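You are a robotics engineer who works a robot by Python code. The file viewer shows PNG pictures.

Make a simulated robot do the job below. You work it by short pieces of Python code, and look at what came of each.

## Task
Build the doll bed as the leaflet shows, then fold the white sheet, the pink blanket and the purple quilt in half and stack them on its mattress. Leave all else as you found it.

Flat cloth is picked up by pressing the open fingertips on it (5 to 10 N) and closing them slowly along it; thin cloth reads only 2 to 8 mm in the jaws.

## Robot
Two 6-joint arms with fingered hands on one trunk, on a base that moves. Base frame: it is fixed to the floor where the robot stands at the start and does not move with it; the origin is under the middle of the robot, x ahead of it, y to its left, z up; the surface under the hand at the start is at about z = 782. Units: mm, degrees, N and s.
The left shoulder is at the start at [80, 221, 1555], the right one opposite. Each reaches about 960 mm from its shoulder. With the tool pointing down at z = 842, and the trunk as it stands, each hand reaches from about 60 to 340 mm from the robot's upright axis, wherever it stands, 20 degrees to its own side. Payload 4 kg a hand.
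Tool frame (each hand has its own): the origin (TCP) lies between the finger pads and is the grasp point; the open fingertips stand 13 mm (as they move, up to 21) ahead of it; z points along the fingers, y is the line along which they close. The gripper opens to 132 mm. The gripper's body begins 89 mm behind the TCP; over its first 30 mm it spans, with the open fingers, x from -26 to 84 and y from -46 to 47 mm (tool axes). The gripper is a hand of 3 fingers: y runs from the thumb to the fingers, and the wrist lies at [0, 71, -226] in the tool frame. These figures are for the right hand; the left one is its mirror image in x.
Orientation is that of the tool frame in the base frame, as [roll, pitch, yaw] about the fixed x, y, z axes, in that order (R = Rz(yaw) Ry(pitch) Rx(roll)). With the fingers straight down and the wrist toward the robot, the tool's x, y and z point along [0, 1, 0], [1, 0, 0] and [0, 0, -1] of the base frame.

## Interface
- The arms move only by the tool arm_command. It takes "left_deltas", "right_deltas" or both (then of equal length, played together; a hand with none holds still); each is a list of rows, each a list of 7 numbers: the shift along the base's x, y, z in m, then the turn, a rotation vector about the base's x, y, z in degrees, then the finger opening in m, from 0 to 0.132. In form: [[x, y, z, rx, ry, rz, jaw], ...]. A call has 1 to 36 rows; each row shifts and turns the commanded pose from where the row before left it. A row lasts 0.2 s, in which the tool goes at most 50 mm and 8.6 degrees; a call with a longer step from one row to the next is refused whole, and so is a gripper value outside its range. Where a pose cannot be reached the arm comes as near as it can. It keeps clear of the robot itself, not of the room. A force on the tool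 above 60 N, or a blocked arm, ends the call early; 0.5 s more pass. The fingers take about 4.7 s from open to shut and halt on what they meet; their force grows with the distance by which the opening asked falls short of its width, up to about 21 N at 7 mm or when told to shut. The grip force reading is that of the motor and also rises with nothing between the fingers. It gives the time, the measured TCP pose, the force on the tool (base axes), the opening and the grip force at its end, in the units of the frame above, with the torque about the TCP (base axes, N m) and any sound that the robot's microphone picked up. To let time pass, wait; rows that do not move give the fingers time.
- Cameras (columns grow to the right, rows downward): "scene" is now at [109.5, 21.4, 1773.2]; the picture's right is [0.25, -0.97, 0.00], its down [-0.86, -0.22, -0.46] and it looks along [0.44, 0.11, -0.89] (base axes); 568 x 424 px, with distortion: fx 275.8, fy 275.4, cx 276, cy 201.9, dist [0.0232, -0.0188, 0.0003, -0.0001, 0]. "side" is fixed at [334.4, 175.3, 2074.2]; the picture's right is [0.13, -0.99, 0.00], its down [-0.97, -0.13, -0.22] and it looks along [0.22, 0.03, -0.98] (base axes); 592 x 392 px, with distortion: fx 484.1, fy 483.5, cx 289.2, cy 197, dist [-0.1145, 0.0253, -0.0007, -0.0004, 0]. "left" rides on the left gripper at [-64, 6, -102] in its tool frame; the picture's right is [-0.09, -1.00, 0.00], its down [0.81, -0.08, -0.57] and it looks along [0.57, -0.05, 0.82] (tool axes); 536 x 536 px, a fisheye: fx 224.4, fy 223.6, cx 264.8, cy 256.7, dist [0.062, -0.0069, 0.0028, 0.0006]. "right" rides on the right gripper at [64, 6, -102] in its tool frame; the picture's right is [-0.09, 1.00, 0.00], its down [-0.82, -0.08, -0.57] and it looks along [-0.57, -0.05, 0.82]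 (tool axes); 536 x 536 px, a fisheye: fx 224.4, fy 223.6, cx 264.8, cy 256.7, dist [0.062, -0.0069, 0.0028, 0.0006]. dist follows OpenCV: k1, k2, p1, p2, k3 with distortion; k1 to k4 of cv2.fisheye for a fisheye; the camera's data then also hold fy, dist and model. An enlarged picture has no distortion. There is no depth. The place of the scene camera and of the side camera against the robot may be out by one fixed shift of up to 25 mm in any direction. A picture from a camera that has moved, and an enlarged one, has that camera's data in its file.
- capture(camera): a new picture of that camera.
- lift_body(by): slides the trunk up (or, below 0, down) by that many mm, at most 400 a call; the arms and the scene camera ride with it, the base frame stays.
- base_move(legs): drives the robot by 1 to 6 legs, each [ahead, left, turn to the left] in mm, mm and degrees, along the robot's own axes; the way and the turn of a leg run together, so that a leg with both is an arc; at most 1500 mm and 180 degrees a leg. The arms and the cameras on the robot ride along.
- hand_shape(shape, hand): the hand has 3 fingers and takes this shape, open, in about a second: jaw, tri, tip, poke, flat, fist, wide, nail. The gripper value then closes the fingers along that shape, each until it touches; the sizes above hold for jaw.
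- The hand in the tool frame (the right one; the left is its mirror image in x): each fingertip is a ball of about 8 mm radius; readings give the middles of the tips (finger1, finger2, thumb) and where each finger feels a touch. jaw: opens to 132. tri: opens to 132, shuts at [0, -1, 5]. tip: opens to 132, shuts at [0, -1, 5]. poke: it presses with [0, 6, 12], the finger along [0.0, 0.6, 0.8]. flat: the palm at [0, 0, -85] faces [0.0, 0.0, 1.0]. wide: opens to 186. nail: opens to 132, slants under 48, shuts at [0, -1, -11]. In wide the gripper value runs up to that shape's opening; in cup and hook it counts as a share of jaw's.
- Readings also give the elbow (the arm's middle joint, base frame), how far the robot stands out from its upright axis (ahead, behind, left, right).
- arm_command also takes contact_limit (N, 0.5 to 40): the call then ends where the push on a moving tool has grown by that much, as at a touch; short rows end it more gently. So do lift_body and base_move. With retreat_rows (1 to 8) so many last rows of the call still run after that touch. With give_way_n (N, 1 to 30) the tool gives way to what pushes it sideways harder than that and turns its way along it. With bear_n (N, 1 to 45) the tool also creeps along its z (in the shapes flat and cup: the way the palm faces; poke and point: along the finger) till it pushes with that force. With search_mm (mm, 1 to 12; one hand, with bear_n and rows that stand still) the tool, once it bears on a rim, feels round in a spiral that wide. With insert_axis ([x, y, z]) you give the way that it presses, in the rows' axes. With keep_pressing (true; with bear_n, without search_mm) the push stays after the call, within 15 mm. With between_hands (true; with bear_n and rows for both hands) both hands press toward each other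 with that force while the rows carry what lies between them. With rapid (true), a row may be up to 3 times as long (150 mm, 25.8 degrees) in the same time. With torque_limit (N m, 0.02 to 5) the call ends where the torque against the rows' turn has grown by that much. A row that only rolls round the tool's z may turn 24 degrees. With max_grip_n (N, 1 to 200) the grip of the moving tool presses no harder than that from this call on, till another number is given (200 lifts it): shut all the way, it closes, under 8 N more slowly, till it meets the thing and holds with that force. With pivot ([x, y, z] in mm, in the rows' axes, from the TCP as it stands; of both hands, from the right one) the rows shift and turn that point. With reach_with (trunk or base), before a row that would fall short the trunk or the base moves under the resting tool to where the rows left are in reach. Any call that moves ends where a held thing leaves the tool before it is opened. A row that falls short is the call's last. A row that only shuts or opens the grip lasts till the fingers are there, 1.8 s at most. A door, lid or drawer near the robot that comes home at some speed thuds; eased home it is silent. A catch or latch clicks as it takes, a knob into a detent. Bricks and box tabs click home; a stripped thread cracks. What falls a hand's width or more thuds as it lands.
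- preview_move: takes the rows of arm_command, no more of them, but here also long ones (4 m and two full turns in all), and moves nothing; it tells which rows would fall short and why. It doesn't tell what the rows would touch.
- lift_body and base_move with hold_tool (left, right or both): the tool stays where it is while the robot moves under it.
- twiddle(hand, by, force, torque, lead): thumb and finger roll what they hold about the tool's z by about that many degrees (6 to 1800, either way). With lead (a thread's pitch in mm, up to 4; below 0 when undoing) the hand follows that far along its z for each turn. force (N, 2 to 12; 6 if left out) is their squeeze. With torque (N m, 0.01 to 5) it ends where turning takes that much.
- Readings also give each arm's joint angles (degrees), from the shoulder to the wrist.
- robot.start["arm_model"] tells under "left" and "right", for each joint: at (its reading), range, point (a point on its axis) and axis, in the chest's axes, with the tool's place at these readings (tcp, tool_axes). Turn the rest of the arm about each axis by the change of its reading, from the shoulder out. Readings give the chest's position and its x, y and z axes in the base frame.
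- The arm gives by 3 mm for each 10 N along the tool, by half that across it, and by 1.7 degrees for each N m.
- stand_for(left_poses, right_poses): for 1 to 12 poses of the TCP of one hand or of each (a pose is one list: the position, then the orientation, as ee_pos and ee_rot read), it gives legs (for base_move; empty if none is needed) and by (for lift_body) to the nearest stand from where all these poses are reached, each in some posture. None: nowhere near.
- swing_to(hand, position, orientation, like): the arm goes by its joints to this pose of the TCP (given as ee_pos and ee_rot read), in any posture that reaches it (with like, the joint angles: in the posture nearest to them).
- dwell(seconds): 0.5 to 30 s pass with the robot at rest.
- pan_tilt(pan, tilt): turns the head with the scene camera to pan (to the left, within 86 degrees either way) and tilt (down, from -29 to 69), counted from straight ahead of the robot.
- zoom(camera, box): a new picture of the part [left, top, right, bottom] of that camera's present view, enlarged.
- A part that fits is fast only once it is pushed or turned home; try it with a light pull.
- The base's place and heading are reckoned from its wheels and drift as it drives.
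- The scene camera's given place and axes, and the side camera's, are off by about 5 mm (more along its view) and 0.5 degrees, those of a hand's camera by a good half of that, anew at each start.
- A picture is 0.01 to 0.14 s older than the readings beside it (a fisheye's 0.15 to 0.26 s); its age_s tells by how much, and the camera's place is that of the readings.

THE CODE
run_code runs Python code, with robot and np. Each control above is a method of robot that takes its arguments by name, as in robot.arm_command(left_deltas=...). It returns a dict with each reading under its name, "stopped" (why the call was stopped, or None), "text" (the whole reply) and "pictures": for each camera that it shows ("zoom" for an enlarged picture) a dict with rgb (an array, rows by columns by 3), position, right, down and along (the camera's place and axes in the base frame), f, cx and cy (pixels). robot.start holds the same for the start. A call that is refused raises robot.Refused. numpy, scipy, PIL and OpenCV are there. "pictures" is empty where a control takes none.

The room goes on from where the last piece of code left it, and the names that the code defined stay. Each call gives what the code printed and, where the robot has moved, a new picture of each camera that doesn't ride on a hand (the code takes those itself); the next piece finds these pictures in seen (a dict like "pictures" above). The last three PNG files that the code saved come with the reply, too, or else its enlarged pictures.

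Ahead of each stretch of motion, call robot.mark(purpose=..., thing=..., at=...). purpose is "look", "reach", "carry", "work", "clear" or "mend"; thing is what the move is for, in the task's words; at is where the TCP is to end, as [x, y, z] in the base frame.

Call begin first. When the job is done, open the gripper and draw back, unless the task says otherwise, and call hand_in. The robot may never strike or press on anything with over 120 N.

Request:
begin()

```text
The code runs in /workdir/runs/start0.
t: 0.0
left_ee_pos: [442.6, 593.8, 931.4]
left_ee_rot: [-180.0, 0.0, 90.0]
left_force: [0.0, 0.0, 0.0]
left_ft_torque: [0.0, 0.0, 0.0]
left_finger_gap: 131.8
left_grasp_force: 0.1
left_shape: jaw
left_fingertips: [[-12.2, 74.0, 4.4], [11.6, 74.1, 4.5], [-0.3, -74.9, 4.7]]
left_joint angles: [40.8, 33.9, 0.0, 44.4, -26.3, -108.7, -42.5]
left_elbow: [262.0, 378.0, 1265.0]
right_ee_pos: [563.8, -62.2, 931.9]
right_ee_rot: [180.0, 0.1, 90.0]
right_force: [0.0, 0.0, 0.0]
right_ft_torque: [0.0, 0.0, 0.0]
right_finger_gap: 131.8
right_grasp_force: 0.0
right_shape: jaw
right_fingertips: [[12.0, 74.0, 4.5], [-12.7, 73.8, 5.1], [0.4, -75.1, 4.3]]
right_joint angles: [-15.9, 35.3, 0.0, 42.0, 11.3, -115.7, 17.2]
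right_elbow: [318.0, -153.0, 1271.0]
trunk travel left (down, up): [-808.0, 32.0]
robot x, y, heading: [-2.5, 0.8, 0.2]
stands out: [700.0, 290.0, 650.0, 310.0]
chest position: [4.7, 2.4, 1555.2]
chest axes: [[1.0, 0.0, -0.003], [0.0, 1.0, -0.0015], [0.003, 0.0015, 1.0]]
head pan, tilt: [14.2, 62.7]
at 0 s; pictures: scene, side
```

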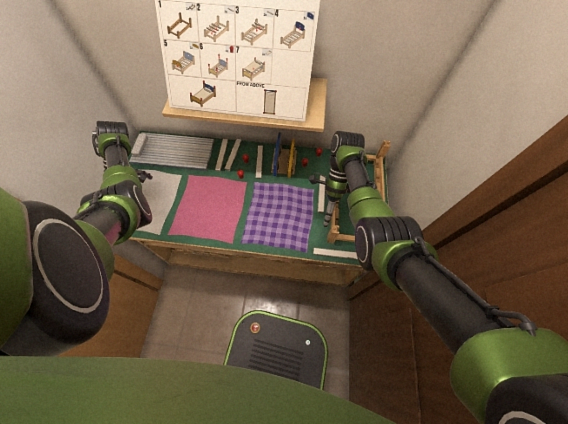

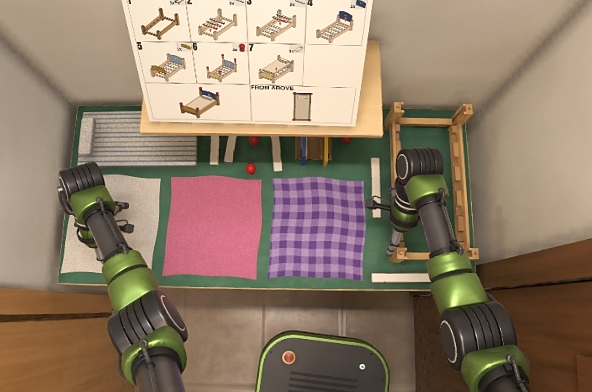

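```python
from PIL import Image
import json
print(robot.start.keys())
print(robot.start['arm_model'])
def save(p,name):
    Image.fromarray(p['rgb']).save(name)
r=robot.zoom(camera='scene',box=[150,0,330,125]); print(r['text']); save(r['pictures']['zoom'],'z1.png')
print(r['pictures']['zoom']['rgb'].shape)
r=robot.zoom(camera='side',box=[120,0,380,130]); save(r['pictures']['zoom'],'z2.png')
r=robot.zoom(camera='scene',box=[200,120,400,270]); save(r['pictures']['zoom'],'z3.png')
```

```text
dict_keys(['stopped', 'text', 't', 'left_ee_pos', 'left_ee_rot', 'left_force', 'left_ft_torque', 'left_finger_gap', 'left_grasp_force', 'left_shape', 'left_fingertips', 'left_joint angles', 'left_elbow', 'right_ee_pos', 'right_ee_rot', 'right_force', 'right_ft_torque', 'right_finger_gap', 'right_grasp_force', 'right_shape', 'right_fingertips', 'right_joint angles', 'right_elbow', 'trunk travel left (down, up)', 'robot x, y, heading', 'stands out', 'chest position', 'chest axes', 'head pan, tilt', 'pictures', 'arm_model'])
{'left': {'at': [40.82, 33.94, 0.0, 44.44, -26.29, -108.68, -42.52], 'range': [[-107.0, 107.0], [-66.0, 124.0], [0.0, 0.0], [2.0, 147.0], [-164.0, 164.0], [-115.0, 115.0], [-172.0, 172.0]], 'point': [[75.0, 218.4, 104.3], [75.3, 218.6, 0.7], [123.2, 259.8, -92.4], [258.5, 376.5, -288.4], [334.0, 441.6, -347.3], [506.5, 590.6, -393.4], [461.8, 590.7, -447.3]], 'axis': [[-0.003, -0.0015, 1.0], [0.6537, -0.7567, 0.0009], [0.0, 0.0, 0.0], [0.6537, -0.7567, 0.0009], [-0.7418, -0.6406, 0.1982], [0.5199, -0.7361, -0.4334], [0.6388, -0.0017, 0.7693]], 'slides': [False, False, False, False, False, False, False], 'tcp': [437.0, 591.1, -619.4], 'tool_axes': [[0.0, 1.0, 0.0022], [1.0, -0.0001, 0.0051], [0.0051, 0.0022, -1.0]]}, 'right': {'at': [-15.91, 35.33, 0.0, 42.01, 11.26,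 -115.67, 17.24], 'range': [[-107.0, 107.0], [-66.0, 124.0], [0.0, 0.0], [2.0, 147.0], [-164.0, 164.0], [-115.0, 115.0], [-172.0, 172.0]], 'point': [[75.0, -223.2, 103.7], [75.3, -223.1, 0.0], [138.2, -205.1, -91.5], [314.5, -154.7, -283.1], [409.4, -127.7, -343.8], [627.7, -65.4, -394.1], [583.0, -65.3, -447.9]], 'axis': [[0.003, 0.0015, -1.0], [0.2742, -0.9617, -0.0006], [0.0, 0.0, 0.0], [0.2742, -0.9617, -0.0006], [0.9389, 0.2678, -0.2161], [0.2283, -0.9546, -0.1912], [-0.6388, 0.0013, -0.7694]], 'slides': [False, False, False, False, False, False, False], 'tcp': [558.2, -65.0, -620.1], 'tool_axes': [[-0.0003, 1.0, 0.0019], [1.0, 0.0003, 0.0052], [0.0052, 0.0019, -1.0]]}}
3.17 times; it has an f, cx and cy of its own
(421, 568, 3)
at 0 s; pictures: z1.png, z2.png, z3.png
```

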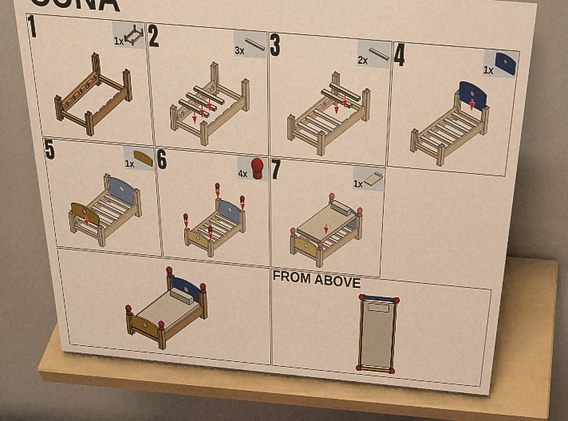

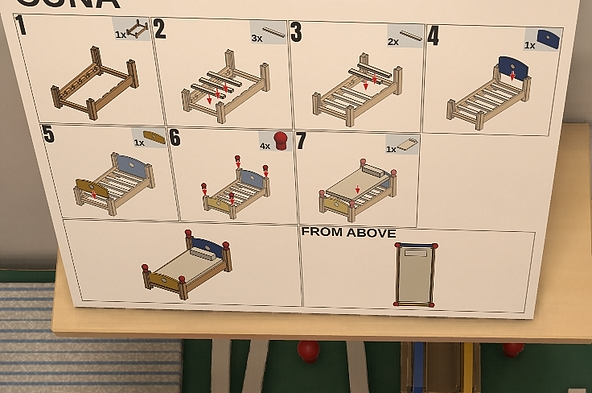

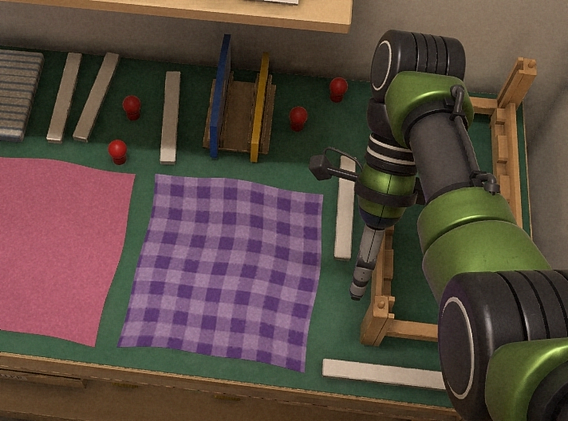

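```python
def z(cam,box,name=None):
    r=robot.zoom(camera=cam,box=box); p=r['pictures']['zoom']
    if name: save(p,name)
    return p
a=z('side',[125,0,240,76]);b=z('side',[240,0,365,80]);c=z('side',[130,40,245,116]);d=z('side',[235,40,365,126])
Image.fromarray(np.vstack([a['rgb'],c['rgb']]) if a['rgb'].shape[1]==c['rgb'].shape[1] else a['rgb']).resize((1184,1568)).save('z1.png')
Image.fromarray(b['rgb']).resize((1184,760)).save('z2.png')
Image.fromarray(d['rgb']).resize((1184,784)).save('z3.png')
print({k:v for k,v in a.items() if k!='rgb'})
print({k:v for k,v in robot.start['pictures']['scene'].items() if k!='rgb'})
```

```text
{'position': array([ 334.4,  175.3, 2074.2]), 'right': array([ 0.133 , -0.9911,  0.    ]), 'down': array([-0.9667, -0.1297, -0.2207]), 'along': array([ 0.2188,  0.0293, -0.9753]), 'f': 2334.3, 'cx': 824.0, 'cy': 981.2, 'age_s': 0.082}
{'position': array([ 109.5,   21.4, 1773.2]), 'right': array([ 2.455e-01, -9.694e-01,  7.000e-04]), 'down': array([-0.8629, -0.2188, -0.4555]), 'along': array([ 0.4417,  0.1112, -0.8902]), 'f': 275.8, 'cx': 276.0, 'cy': 201.9, 'fy': 275.4, 'dist': array([ 0.0232, -0.0188,  0.0003, -0.0001,  0.    ]), 'model': 'radial', 'age_s': 0.025}
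at 0 s; pictures: z1.png, z2.png, z3.png
```

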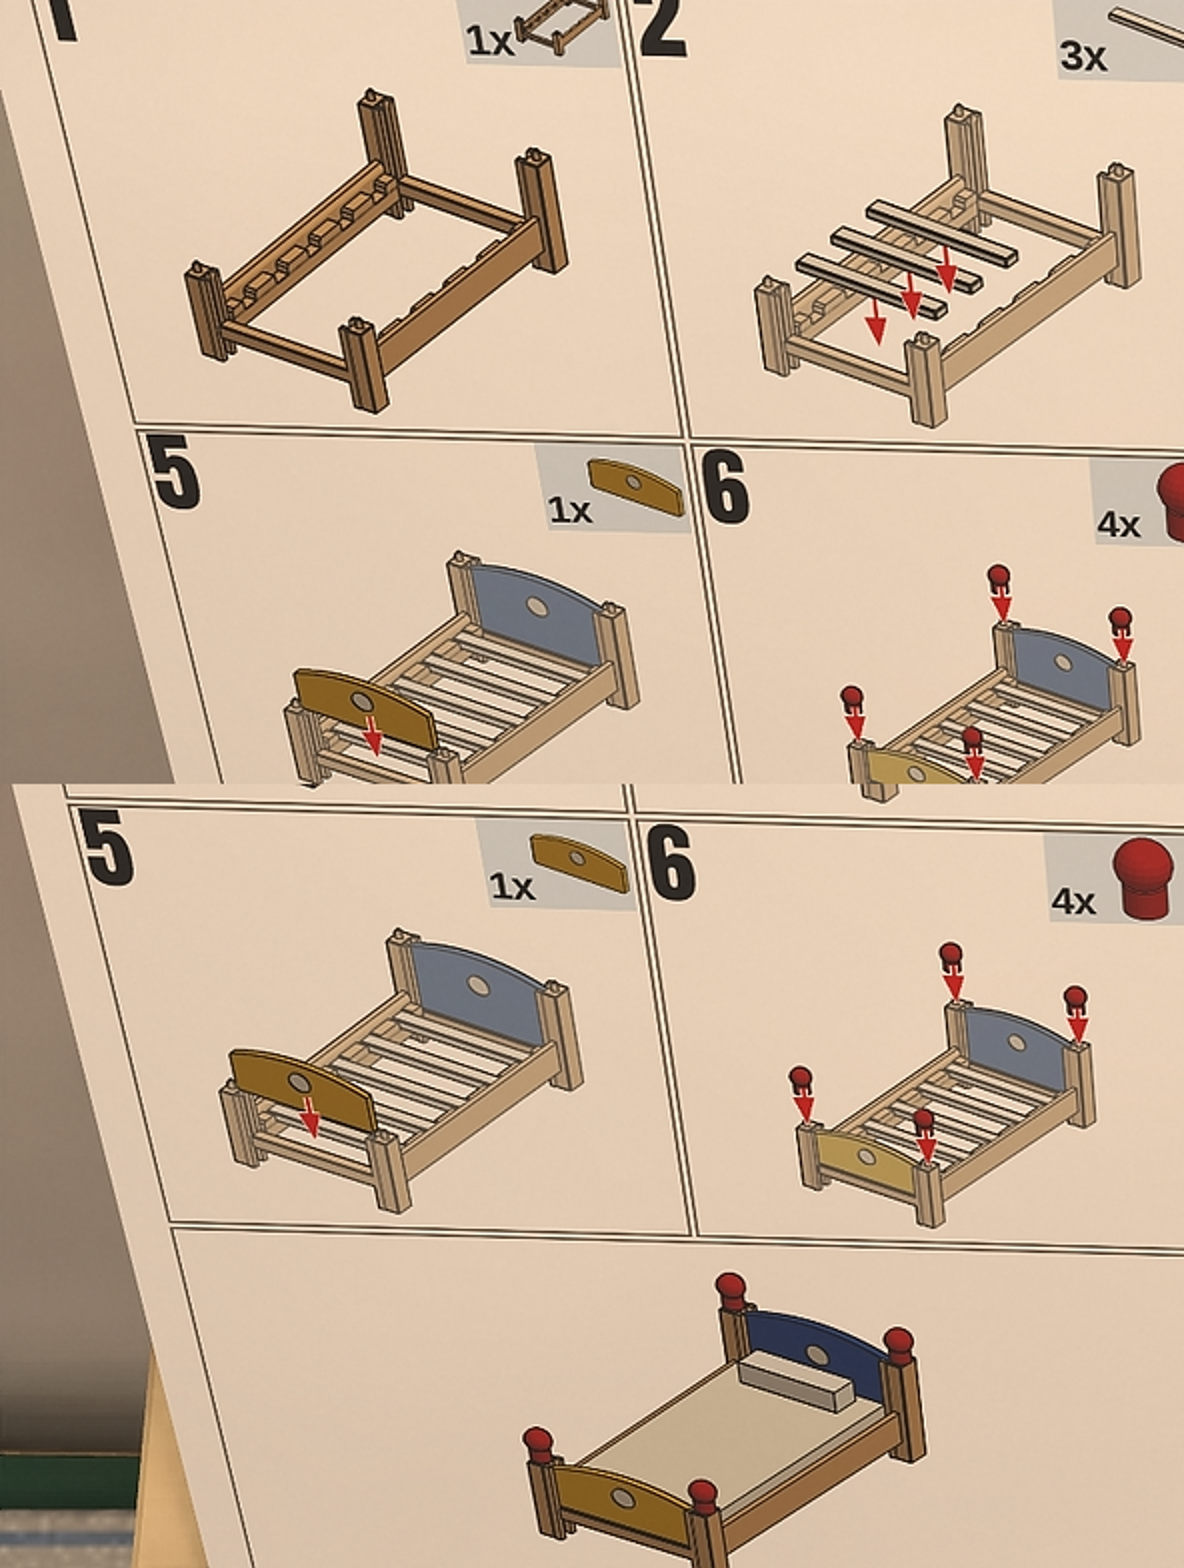

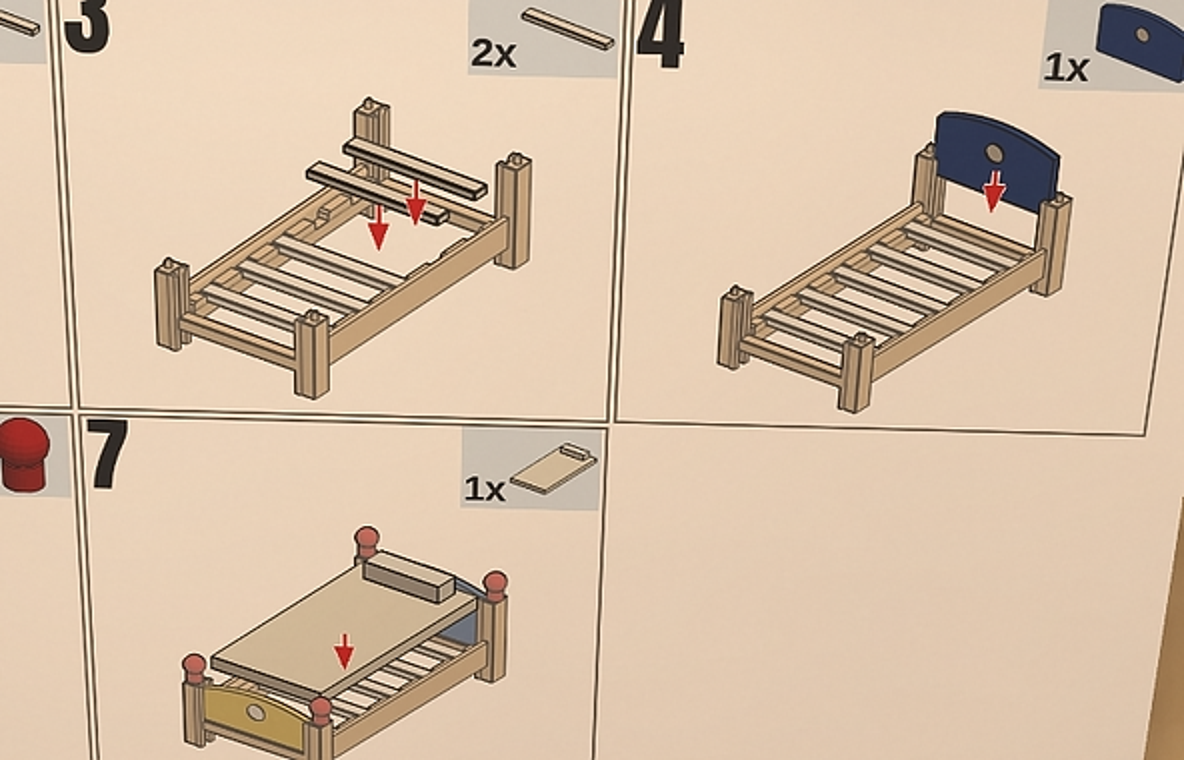

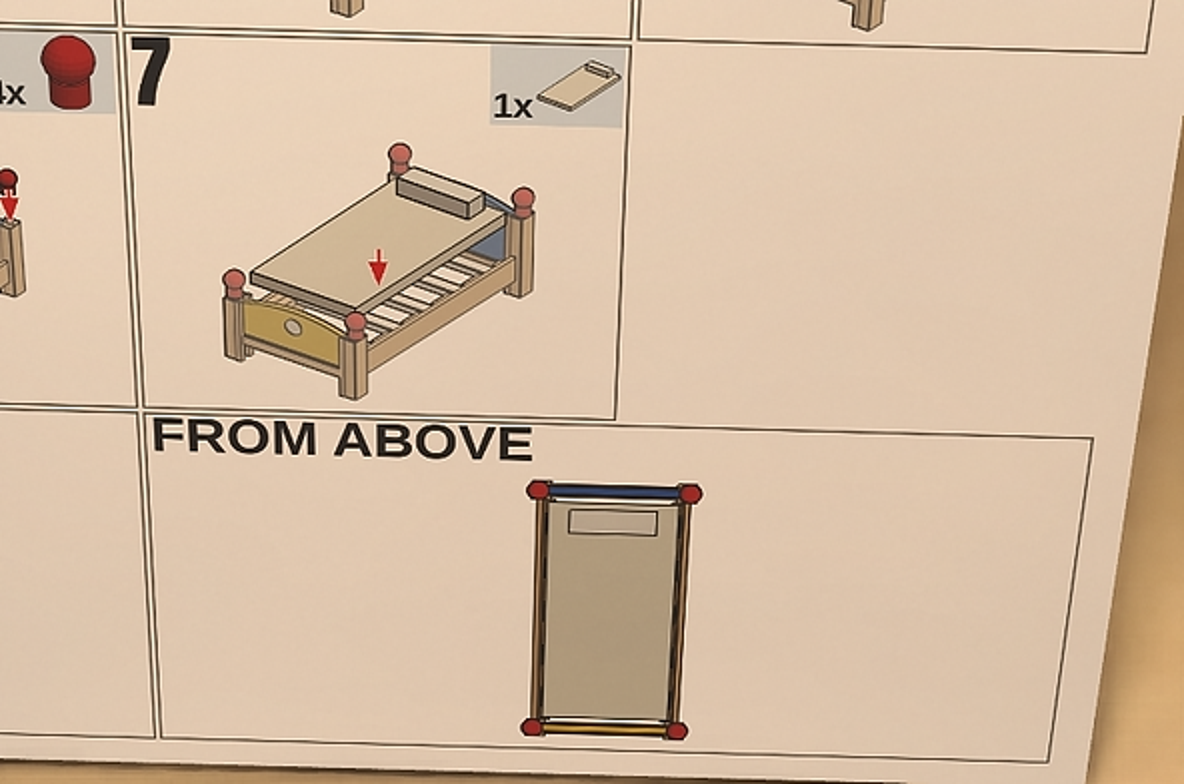

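```python
import cv2
def up(p,name,s=2):
    im=Image.fromarray(p['rgb']); im.resize((im.width*s,im.height*s),Image.LANCZOS).save(name)
pr=robot.capture(camera='right')['pictures']['right']; up(pr,'z1.png')
pl=robot.capture(camera='left')['pictures']['left']; up(pl,'z2.png')
ps=z('side',[340,90,490,295]); up(ps,'z3.png',3)
print({k:v for k,v in pr.items() if k!='rgb'})
print({k:v for k,v in ps.items() if k!='rgb'}, ps['rgb'].shape)
```

```text
{'position': array([ 569.2,    2.3, 1034.7]), 'right': array([ 9.956e-01, -9.310e-02, -9.000e-04]), 'down': array([-0.0756, -0.8146,  0.5751]), 'along': array([-0.0543, -0.5724, -0.8181]), 'f': 224.4, 'cx': 264.8, 'cy': 256.7, 'fy': 223.6, 'dist': array([ 0.062 , -0.0069,  0.0028,  0.0006]), 'model': 'fisheye', 'age_s': 0.219}
{'position': array([ 334.4,  175.3, 2074.2]), 'right': array([ 0.133 , -0.9911,  0.    ]), 'down': array([-0.9667, -0.1297, -0.2207]), 'along': array([ 0.2188,  0.0293, -0.9753]), 'f': 902.5, 'cx': 56.4, 'cy': 204.7, 'age_s': 0.082} (393, 592, 3)
at 0 s; pictures: z1.png, z2.png, z3.png
```

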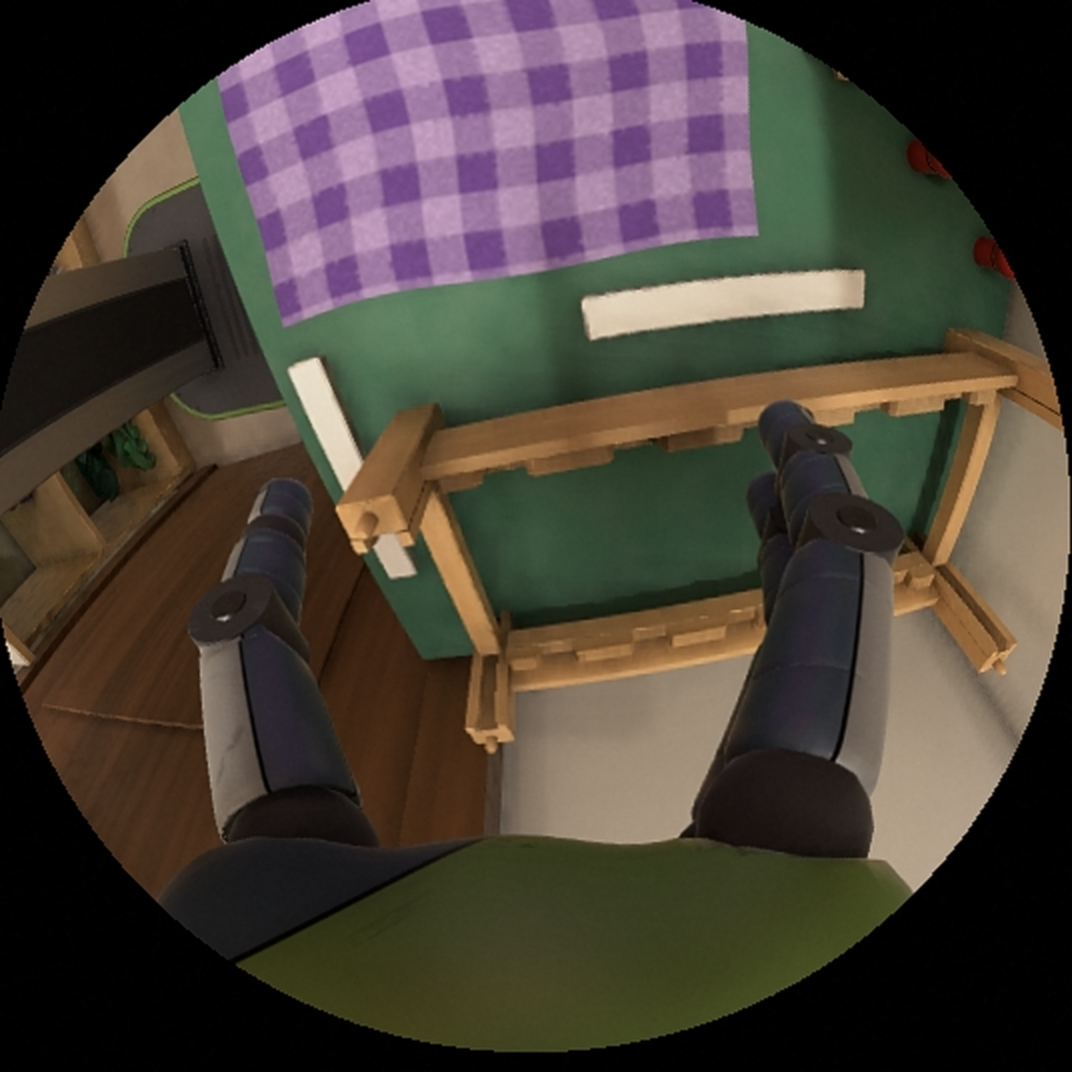

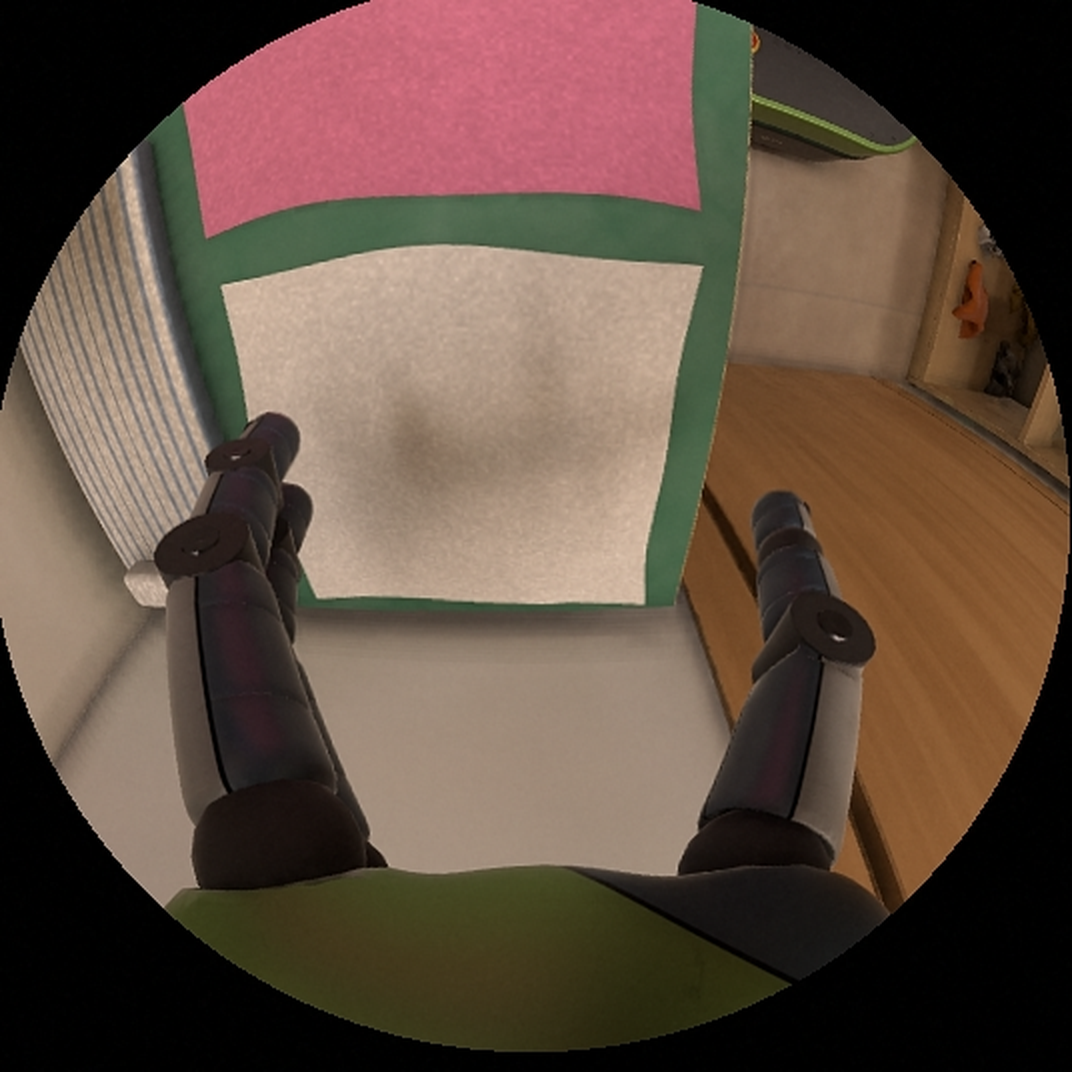

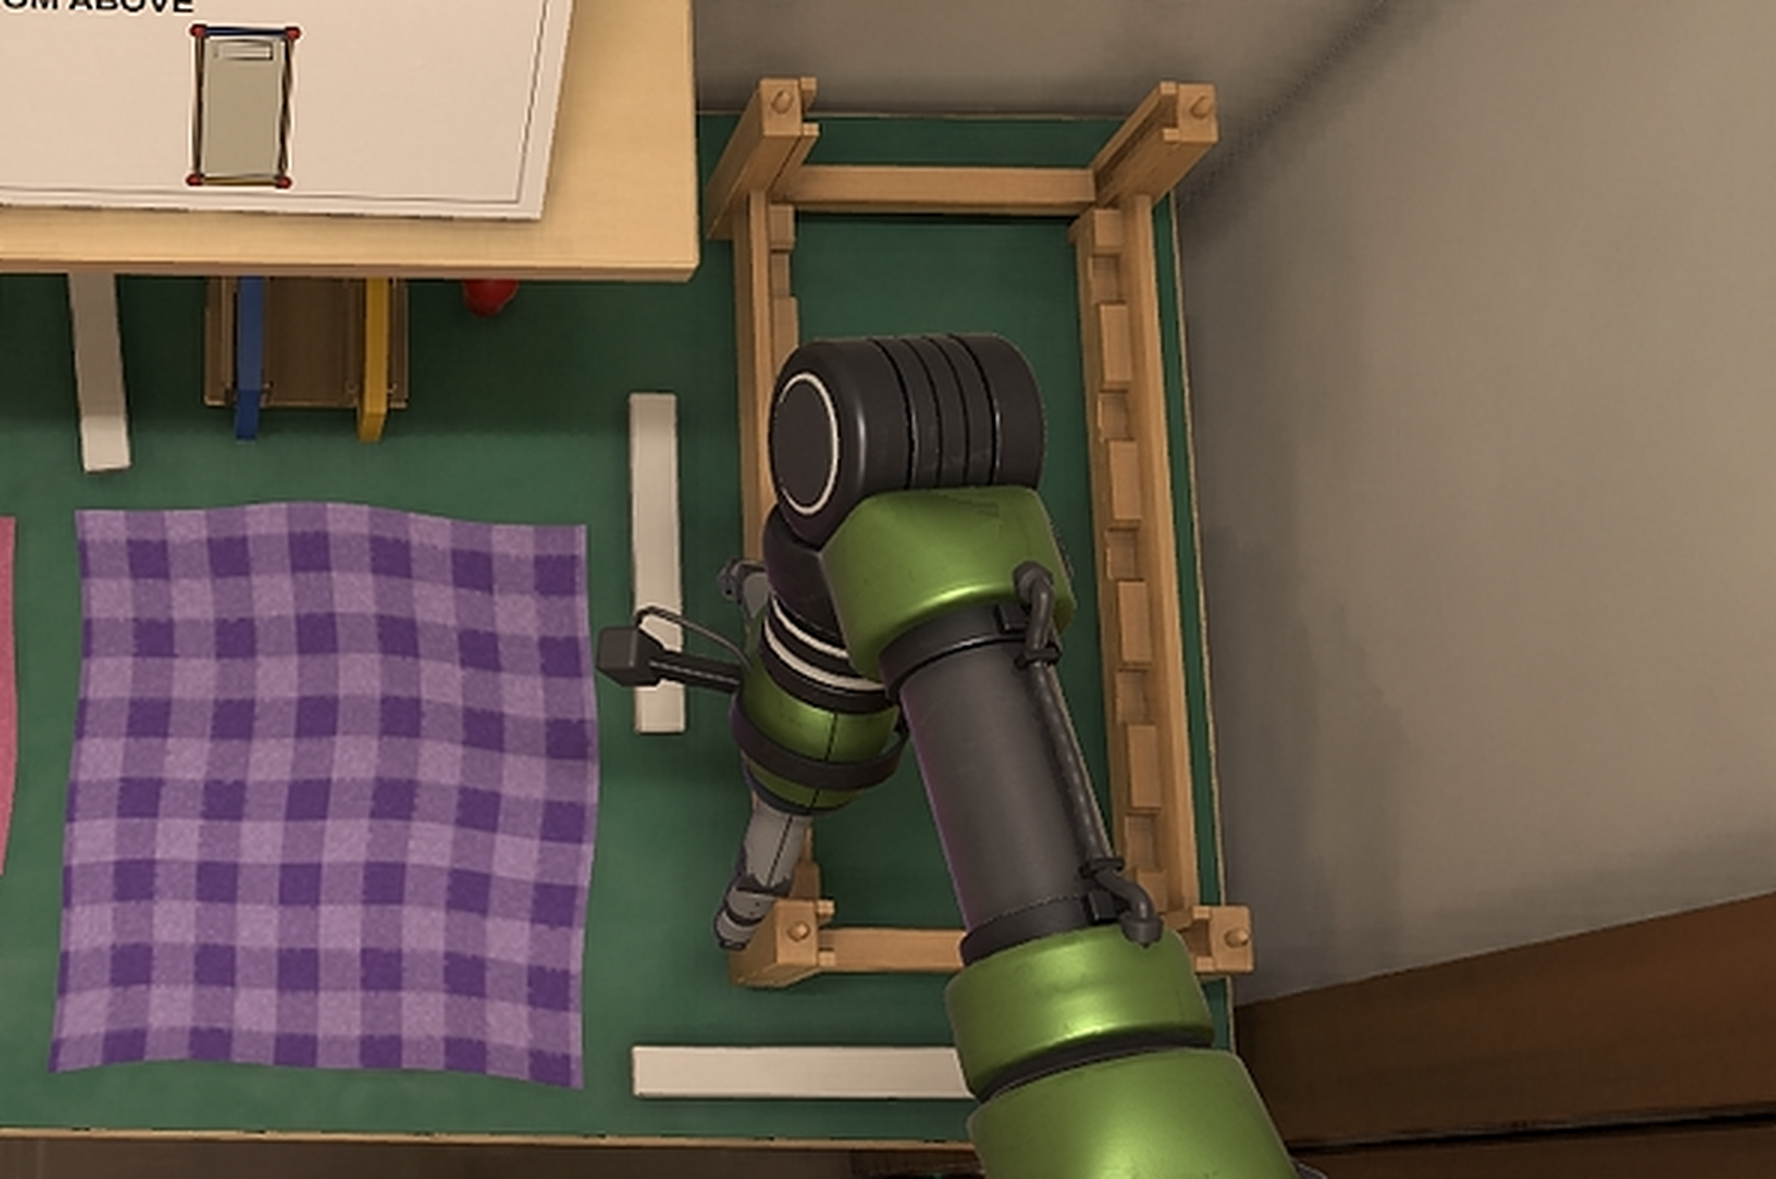

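```python
from scipy.spatial.transform import Rotation as Rot
from PIL import ImageDraw
def camR(p): return np.array([p['right'],p['down'],p['along']],float)
def proj(p,P):
    P=np.asarray(P,float); sh=P.shape[:-1]
    X=(P.reshape(-1,3)-p['position'])@camR(p).T
    fx=p['f']; fy=p.get('fy',fx); m=p.get('model')
    if m=='fisheye':
        r=np.hypot(X[:,0],X[:,1]); th=np.arctan2(r,X[:,2]); k=p['dist']
        td=th*(1+k[0]*th**2+k[1]*th**4+k[2]*th**6+k[3]*th**8)
        x=td*X[:,0]/np.maximum(r,1e-9); y=td*X[:,1]/np.maximum(r,1e-9)
    else:
        zz=np.where(X[:,2]>1e-3,X[:,2],1e-3)
        x=X[:,0]/zz; y=X[:,1]/zz
        if m=='radial':
            k1,k2,p1,p2,k3=p['dist']; r2=x*x+y*y; d=1+k1*r2+k2*r2**2+k3*r2**3
            x,y=x*d+2*p1*x*y+p2*(r2+2*x*x), y*d+p1*(r2+2*y*y)+2*p2*x*y
    return np.stack([fx*x+p['cx'],fy*y+p['cy']],-1).reshape(*sh,2)
def ray(p,uv):
    u,v=uv; fx=p['f']; fy=p.get('fy',fx); m=p.get('model')
    x=(u-p['cx'])/fx; y=(v-p['cy'])/fy
    if m=='fisheye':
        td=np.hypot(x,y); th=td; k=p['dist']
        for i in range(30): th=td/(1+k[0]*th**2+k[1]*th**4+k[2]*th**6+k[3]*th**8)
        d=np.array([np.sin(th)*x/max(td,1e-9),np.sin(th)*y/max(td,1e-9),np.cos(th)])
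    elif m=='radial':
        K=np.array([[fx,0,p['cx']],[0,fy,p['cy']],[0,0,1]])
        q=cv2.undistortPoints(np.array([[[u,v]]],float),K,np.array(p['dist']))[0,0]; d=np.array([q[0],q[1],1])
    else: d=np.array([x,y,1])
    d=camR(p).T@d; return d/np.linalg.norm(d)
def onz(p,uv,zz):
    d=ray(p,uv); return p['position']+d*(zz-p['position'][2])/d[2]
def tri(obs):
    A=np.zeros((3,3)); b=np.zeros(3)
    for p,uv in obs:
        d=ray(p,uv); M=np.eye(3)-np.outer(d,d); A+=M; b+=M@p['position']
    X=np.linalg.solve(A,b)
    return X,[round(float(np.linalg.norm(np.cross(X-p['position'],ray(p,uv)))),1) for p,uv in obs]
def ortho(p,zz,xr,yr,s=1.5,grid=50,name=None,pts=None):
    H=int((xr[1]-xr[0])*s); W=int((yr[1]-yr[0])*s)
    xs=xr[1]-np.arange(H)/s; ys=yr[1]-np.arange(W)/s
    G=np.stack([np.repeat(xs[:,None],W,1),np.repeat(ys[None],H,0),np.full((H,W),zz)],-1)
    uv=proj(p,G).astype(np.float32)
    im=Image.fromarray(cv2.remap(p['rgb'],uv[...,0],uv[...,1],cv2.INTER_CUBIC))
    if grid:
        d=ImageDraw.Draw(im,'RGBA')
        for x in np.arange(np.ceil(xr[0]/grid)*grid,xr[1],grid):
            d.line([(0,(xr[1]-x)*s),(W,(xr[1]-x)*s)],fill=(0,255,255,70)); d.text((2,(xr[1]-x)*s),str(int(x)),fill=(255,255,0,255))
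        for y in np.arange(np.ceil(yr[0]/grid)*grid,yr[1],grid):
            d.line([((yr[1]-y)*s,0),((yr[1]-y)*s,H)],fill=(0,255,255,70)); d.text(((yr[1]-y)*s+2,2),str(int(y)),fill=(255,255,0,255))
        if pts is not None:
            for q in pts:
                u=(yr[1]-q[1])*s; v=(xr[1]-q[0])*s; d.ellipse([u-2,v-2,u+2,v+2],fill=(0,0,255,255))
    if name: im.save(name)
    return im
S0=robot.start['pictures']['side']; C0=robot.start['pictures']['scene']; R0=pr; L0=pl
ortho(S0,782,(250,1050),(-400,850),1.3,name='z1.png')
ortho(C0,782,(250,1050),(-400,850),1.3,name='z2.png')
ortho(R0,782,(250,1050),(-400,300),1.5,name='z3.png');
```

```text
at 0 s; pictures: z1.png, z2.png, z3.png
```

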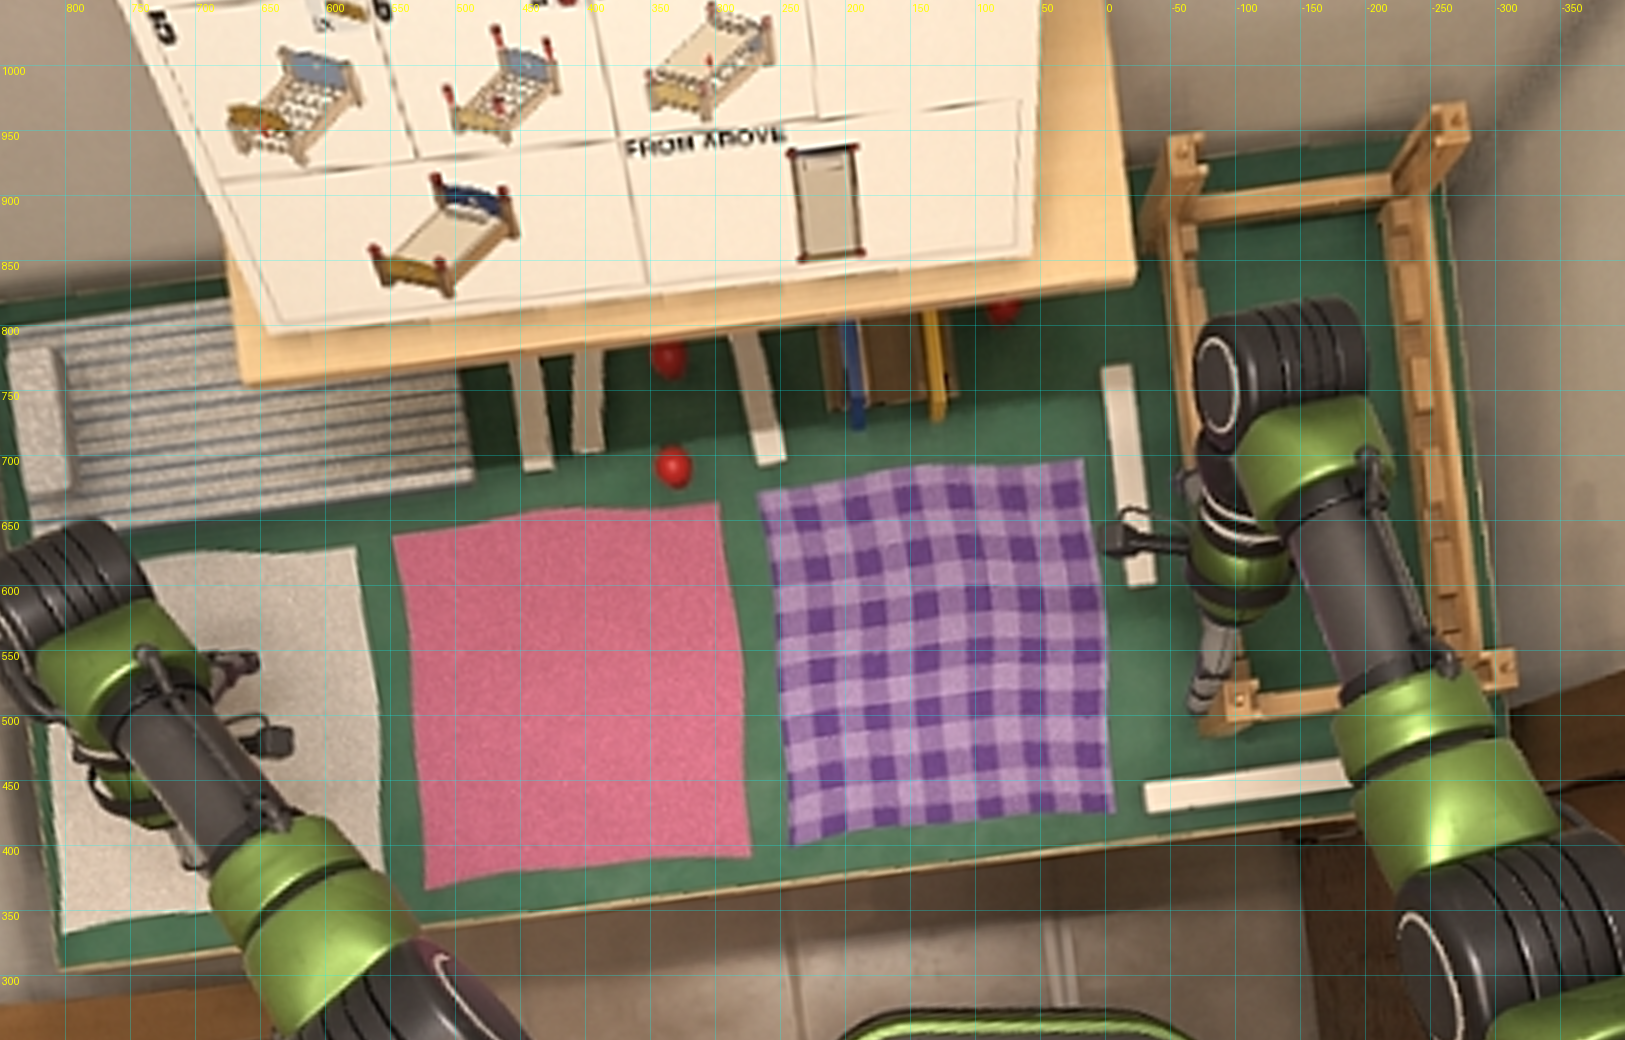

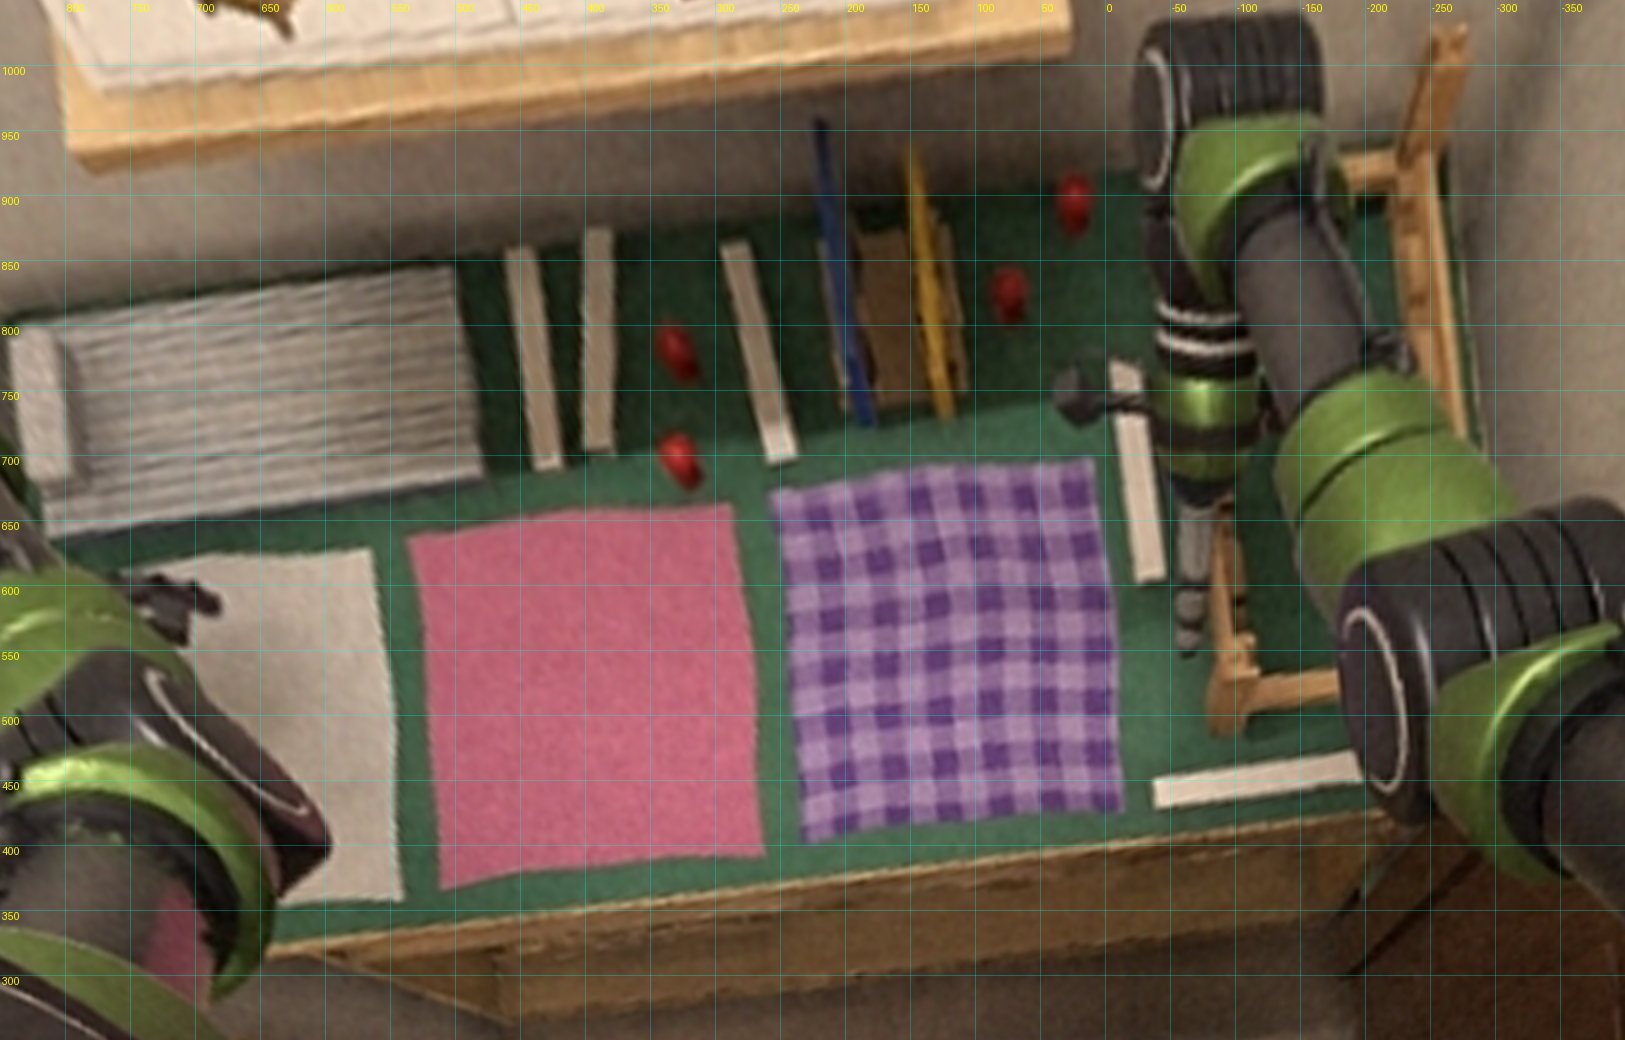

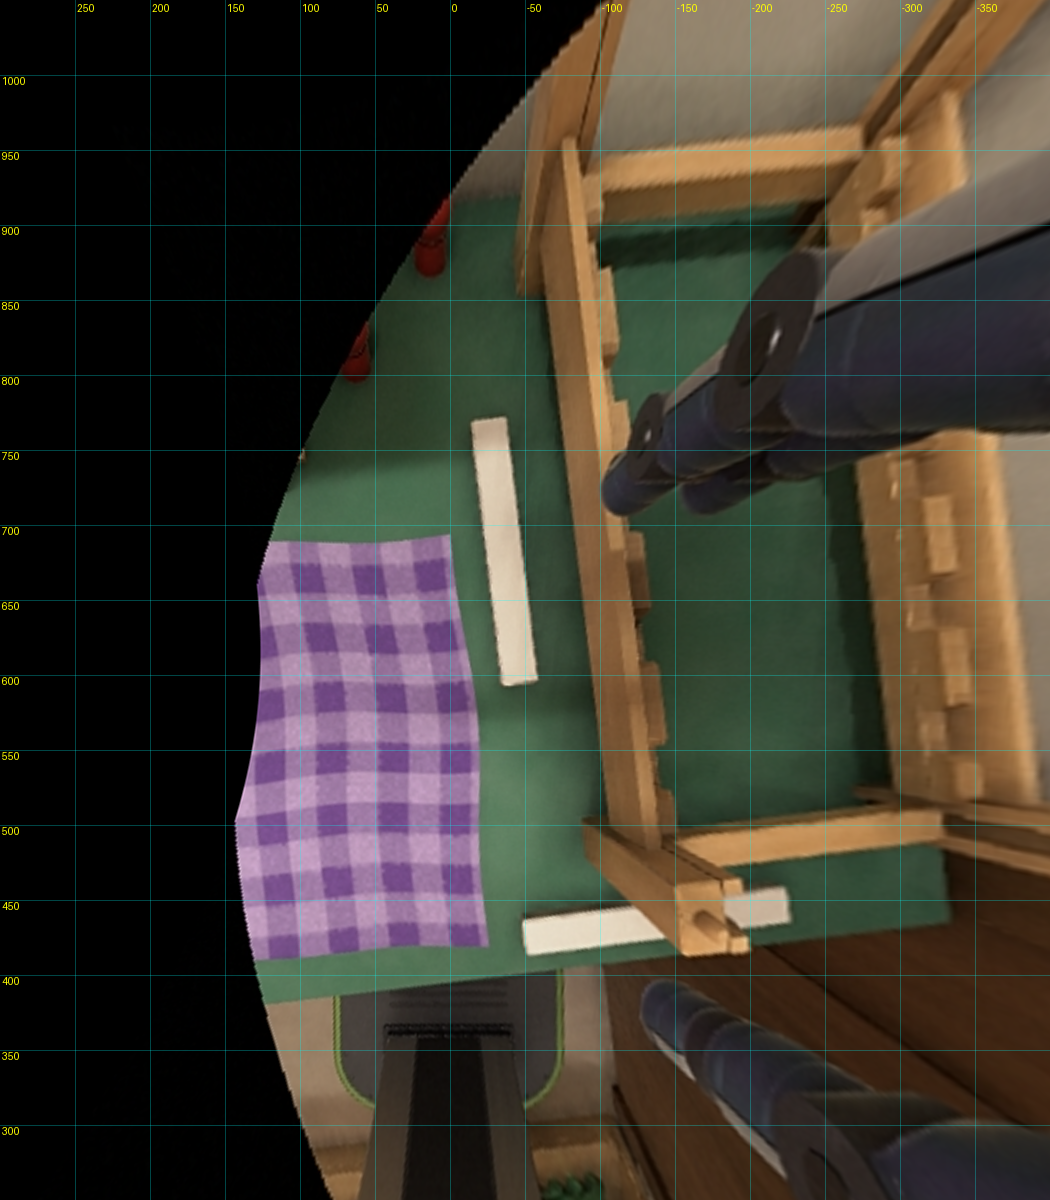

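```python
def gridimg(p,name,s=2,step=50):
    im=Image.fromarray(p['rgb']); im=im.resize((im.width*s,im.height*s),Image.LANCZOS); im.save(name)
Cz1=z('scene',[150,90,340,200]); gridimg(Cz1,'z1.png',3)
Sz1=z('side',[130,100,400,200]); gridimg(Sz1,'z2.png',3)
Cz2=z('scene',[255,120,330,190]); gridimg(Cz2,'z3.png',2)
print(Cz1['rgb'].shape,Sz1['rgb'].shape,Cz2['rgb'].shape)
```

```text
(421, 568, 3) (393, 592, 3) (421, 568, 3)
at 0 s; pictures: z1.png, z2.png, z3.png
```

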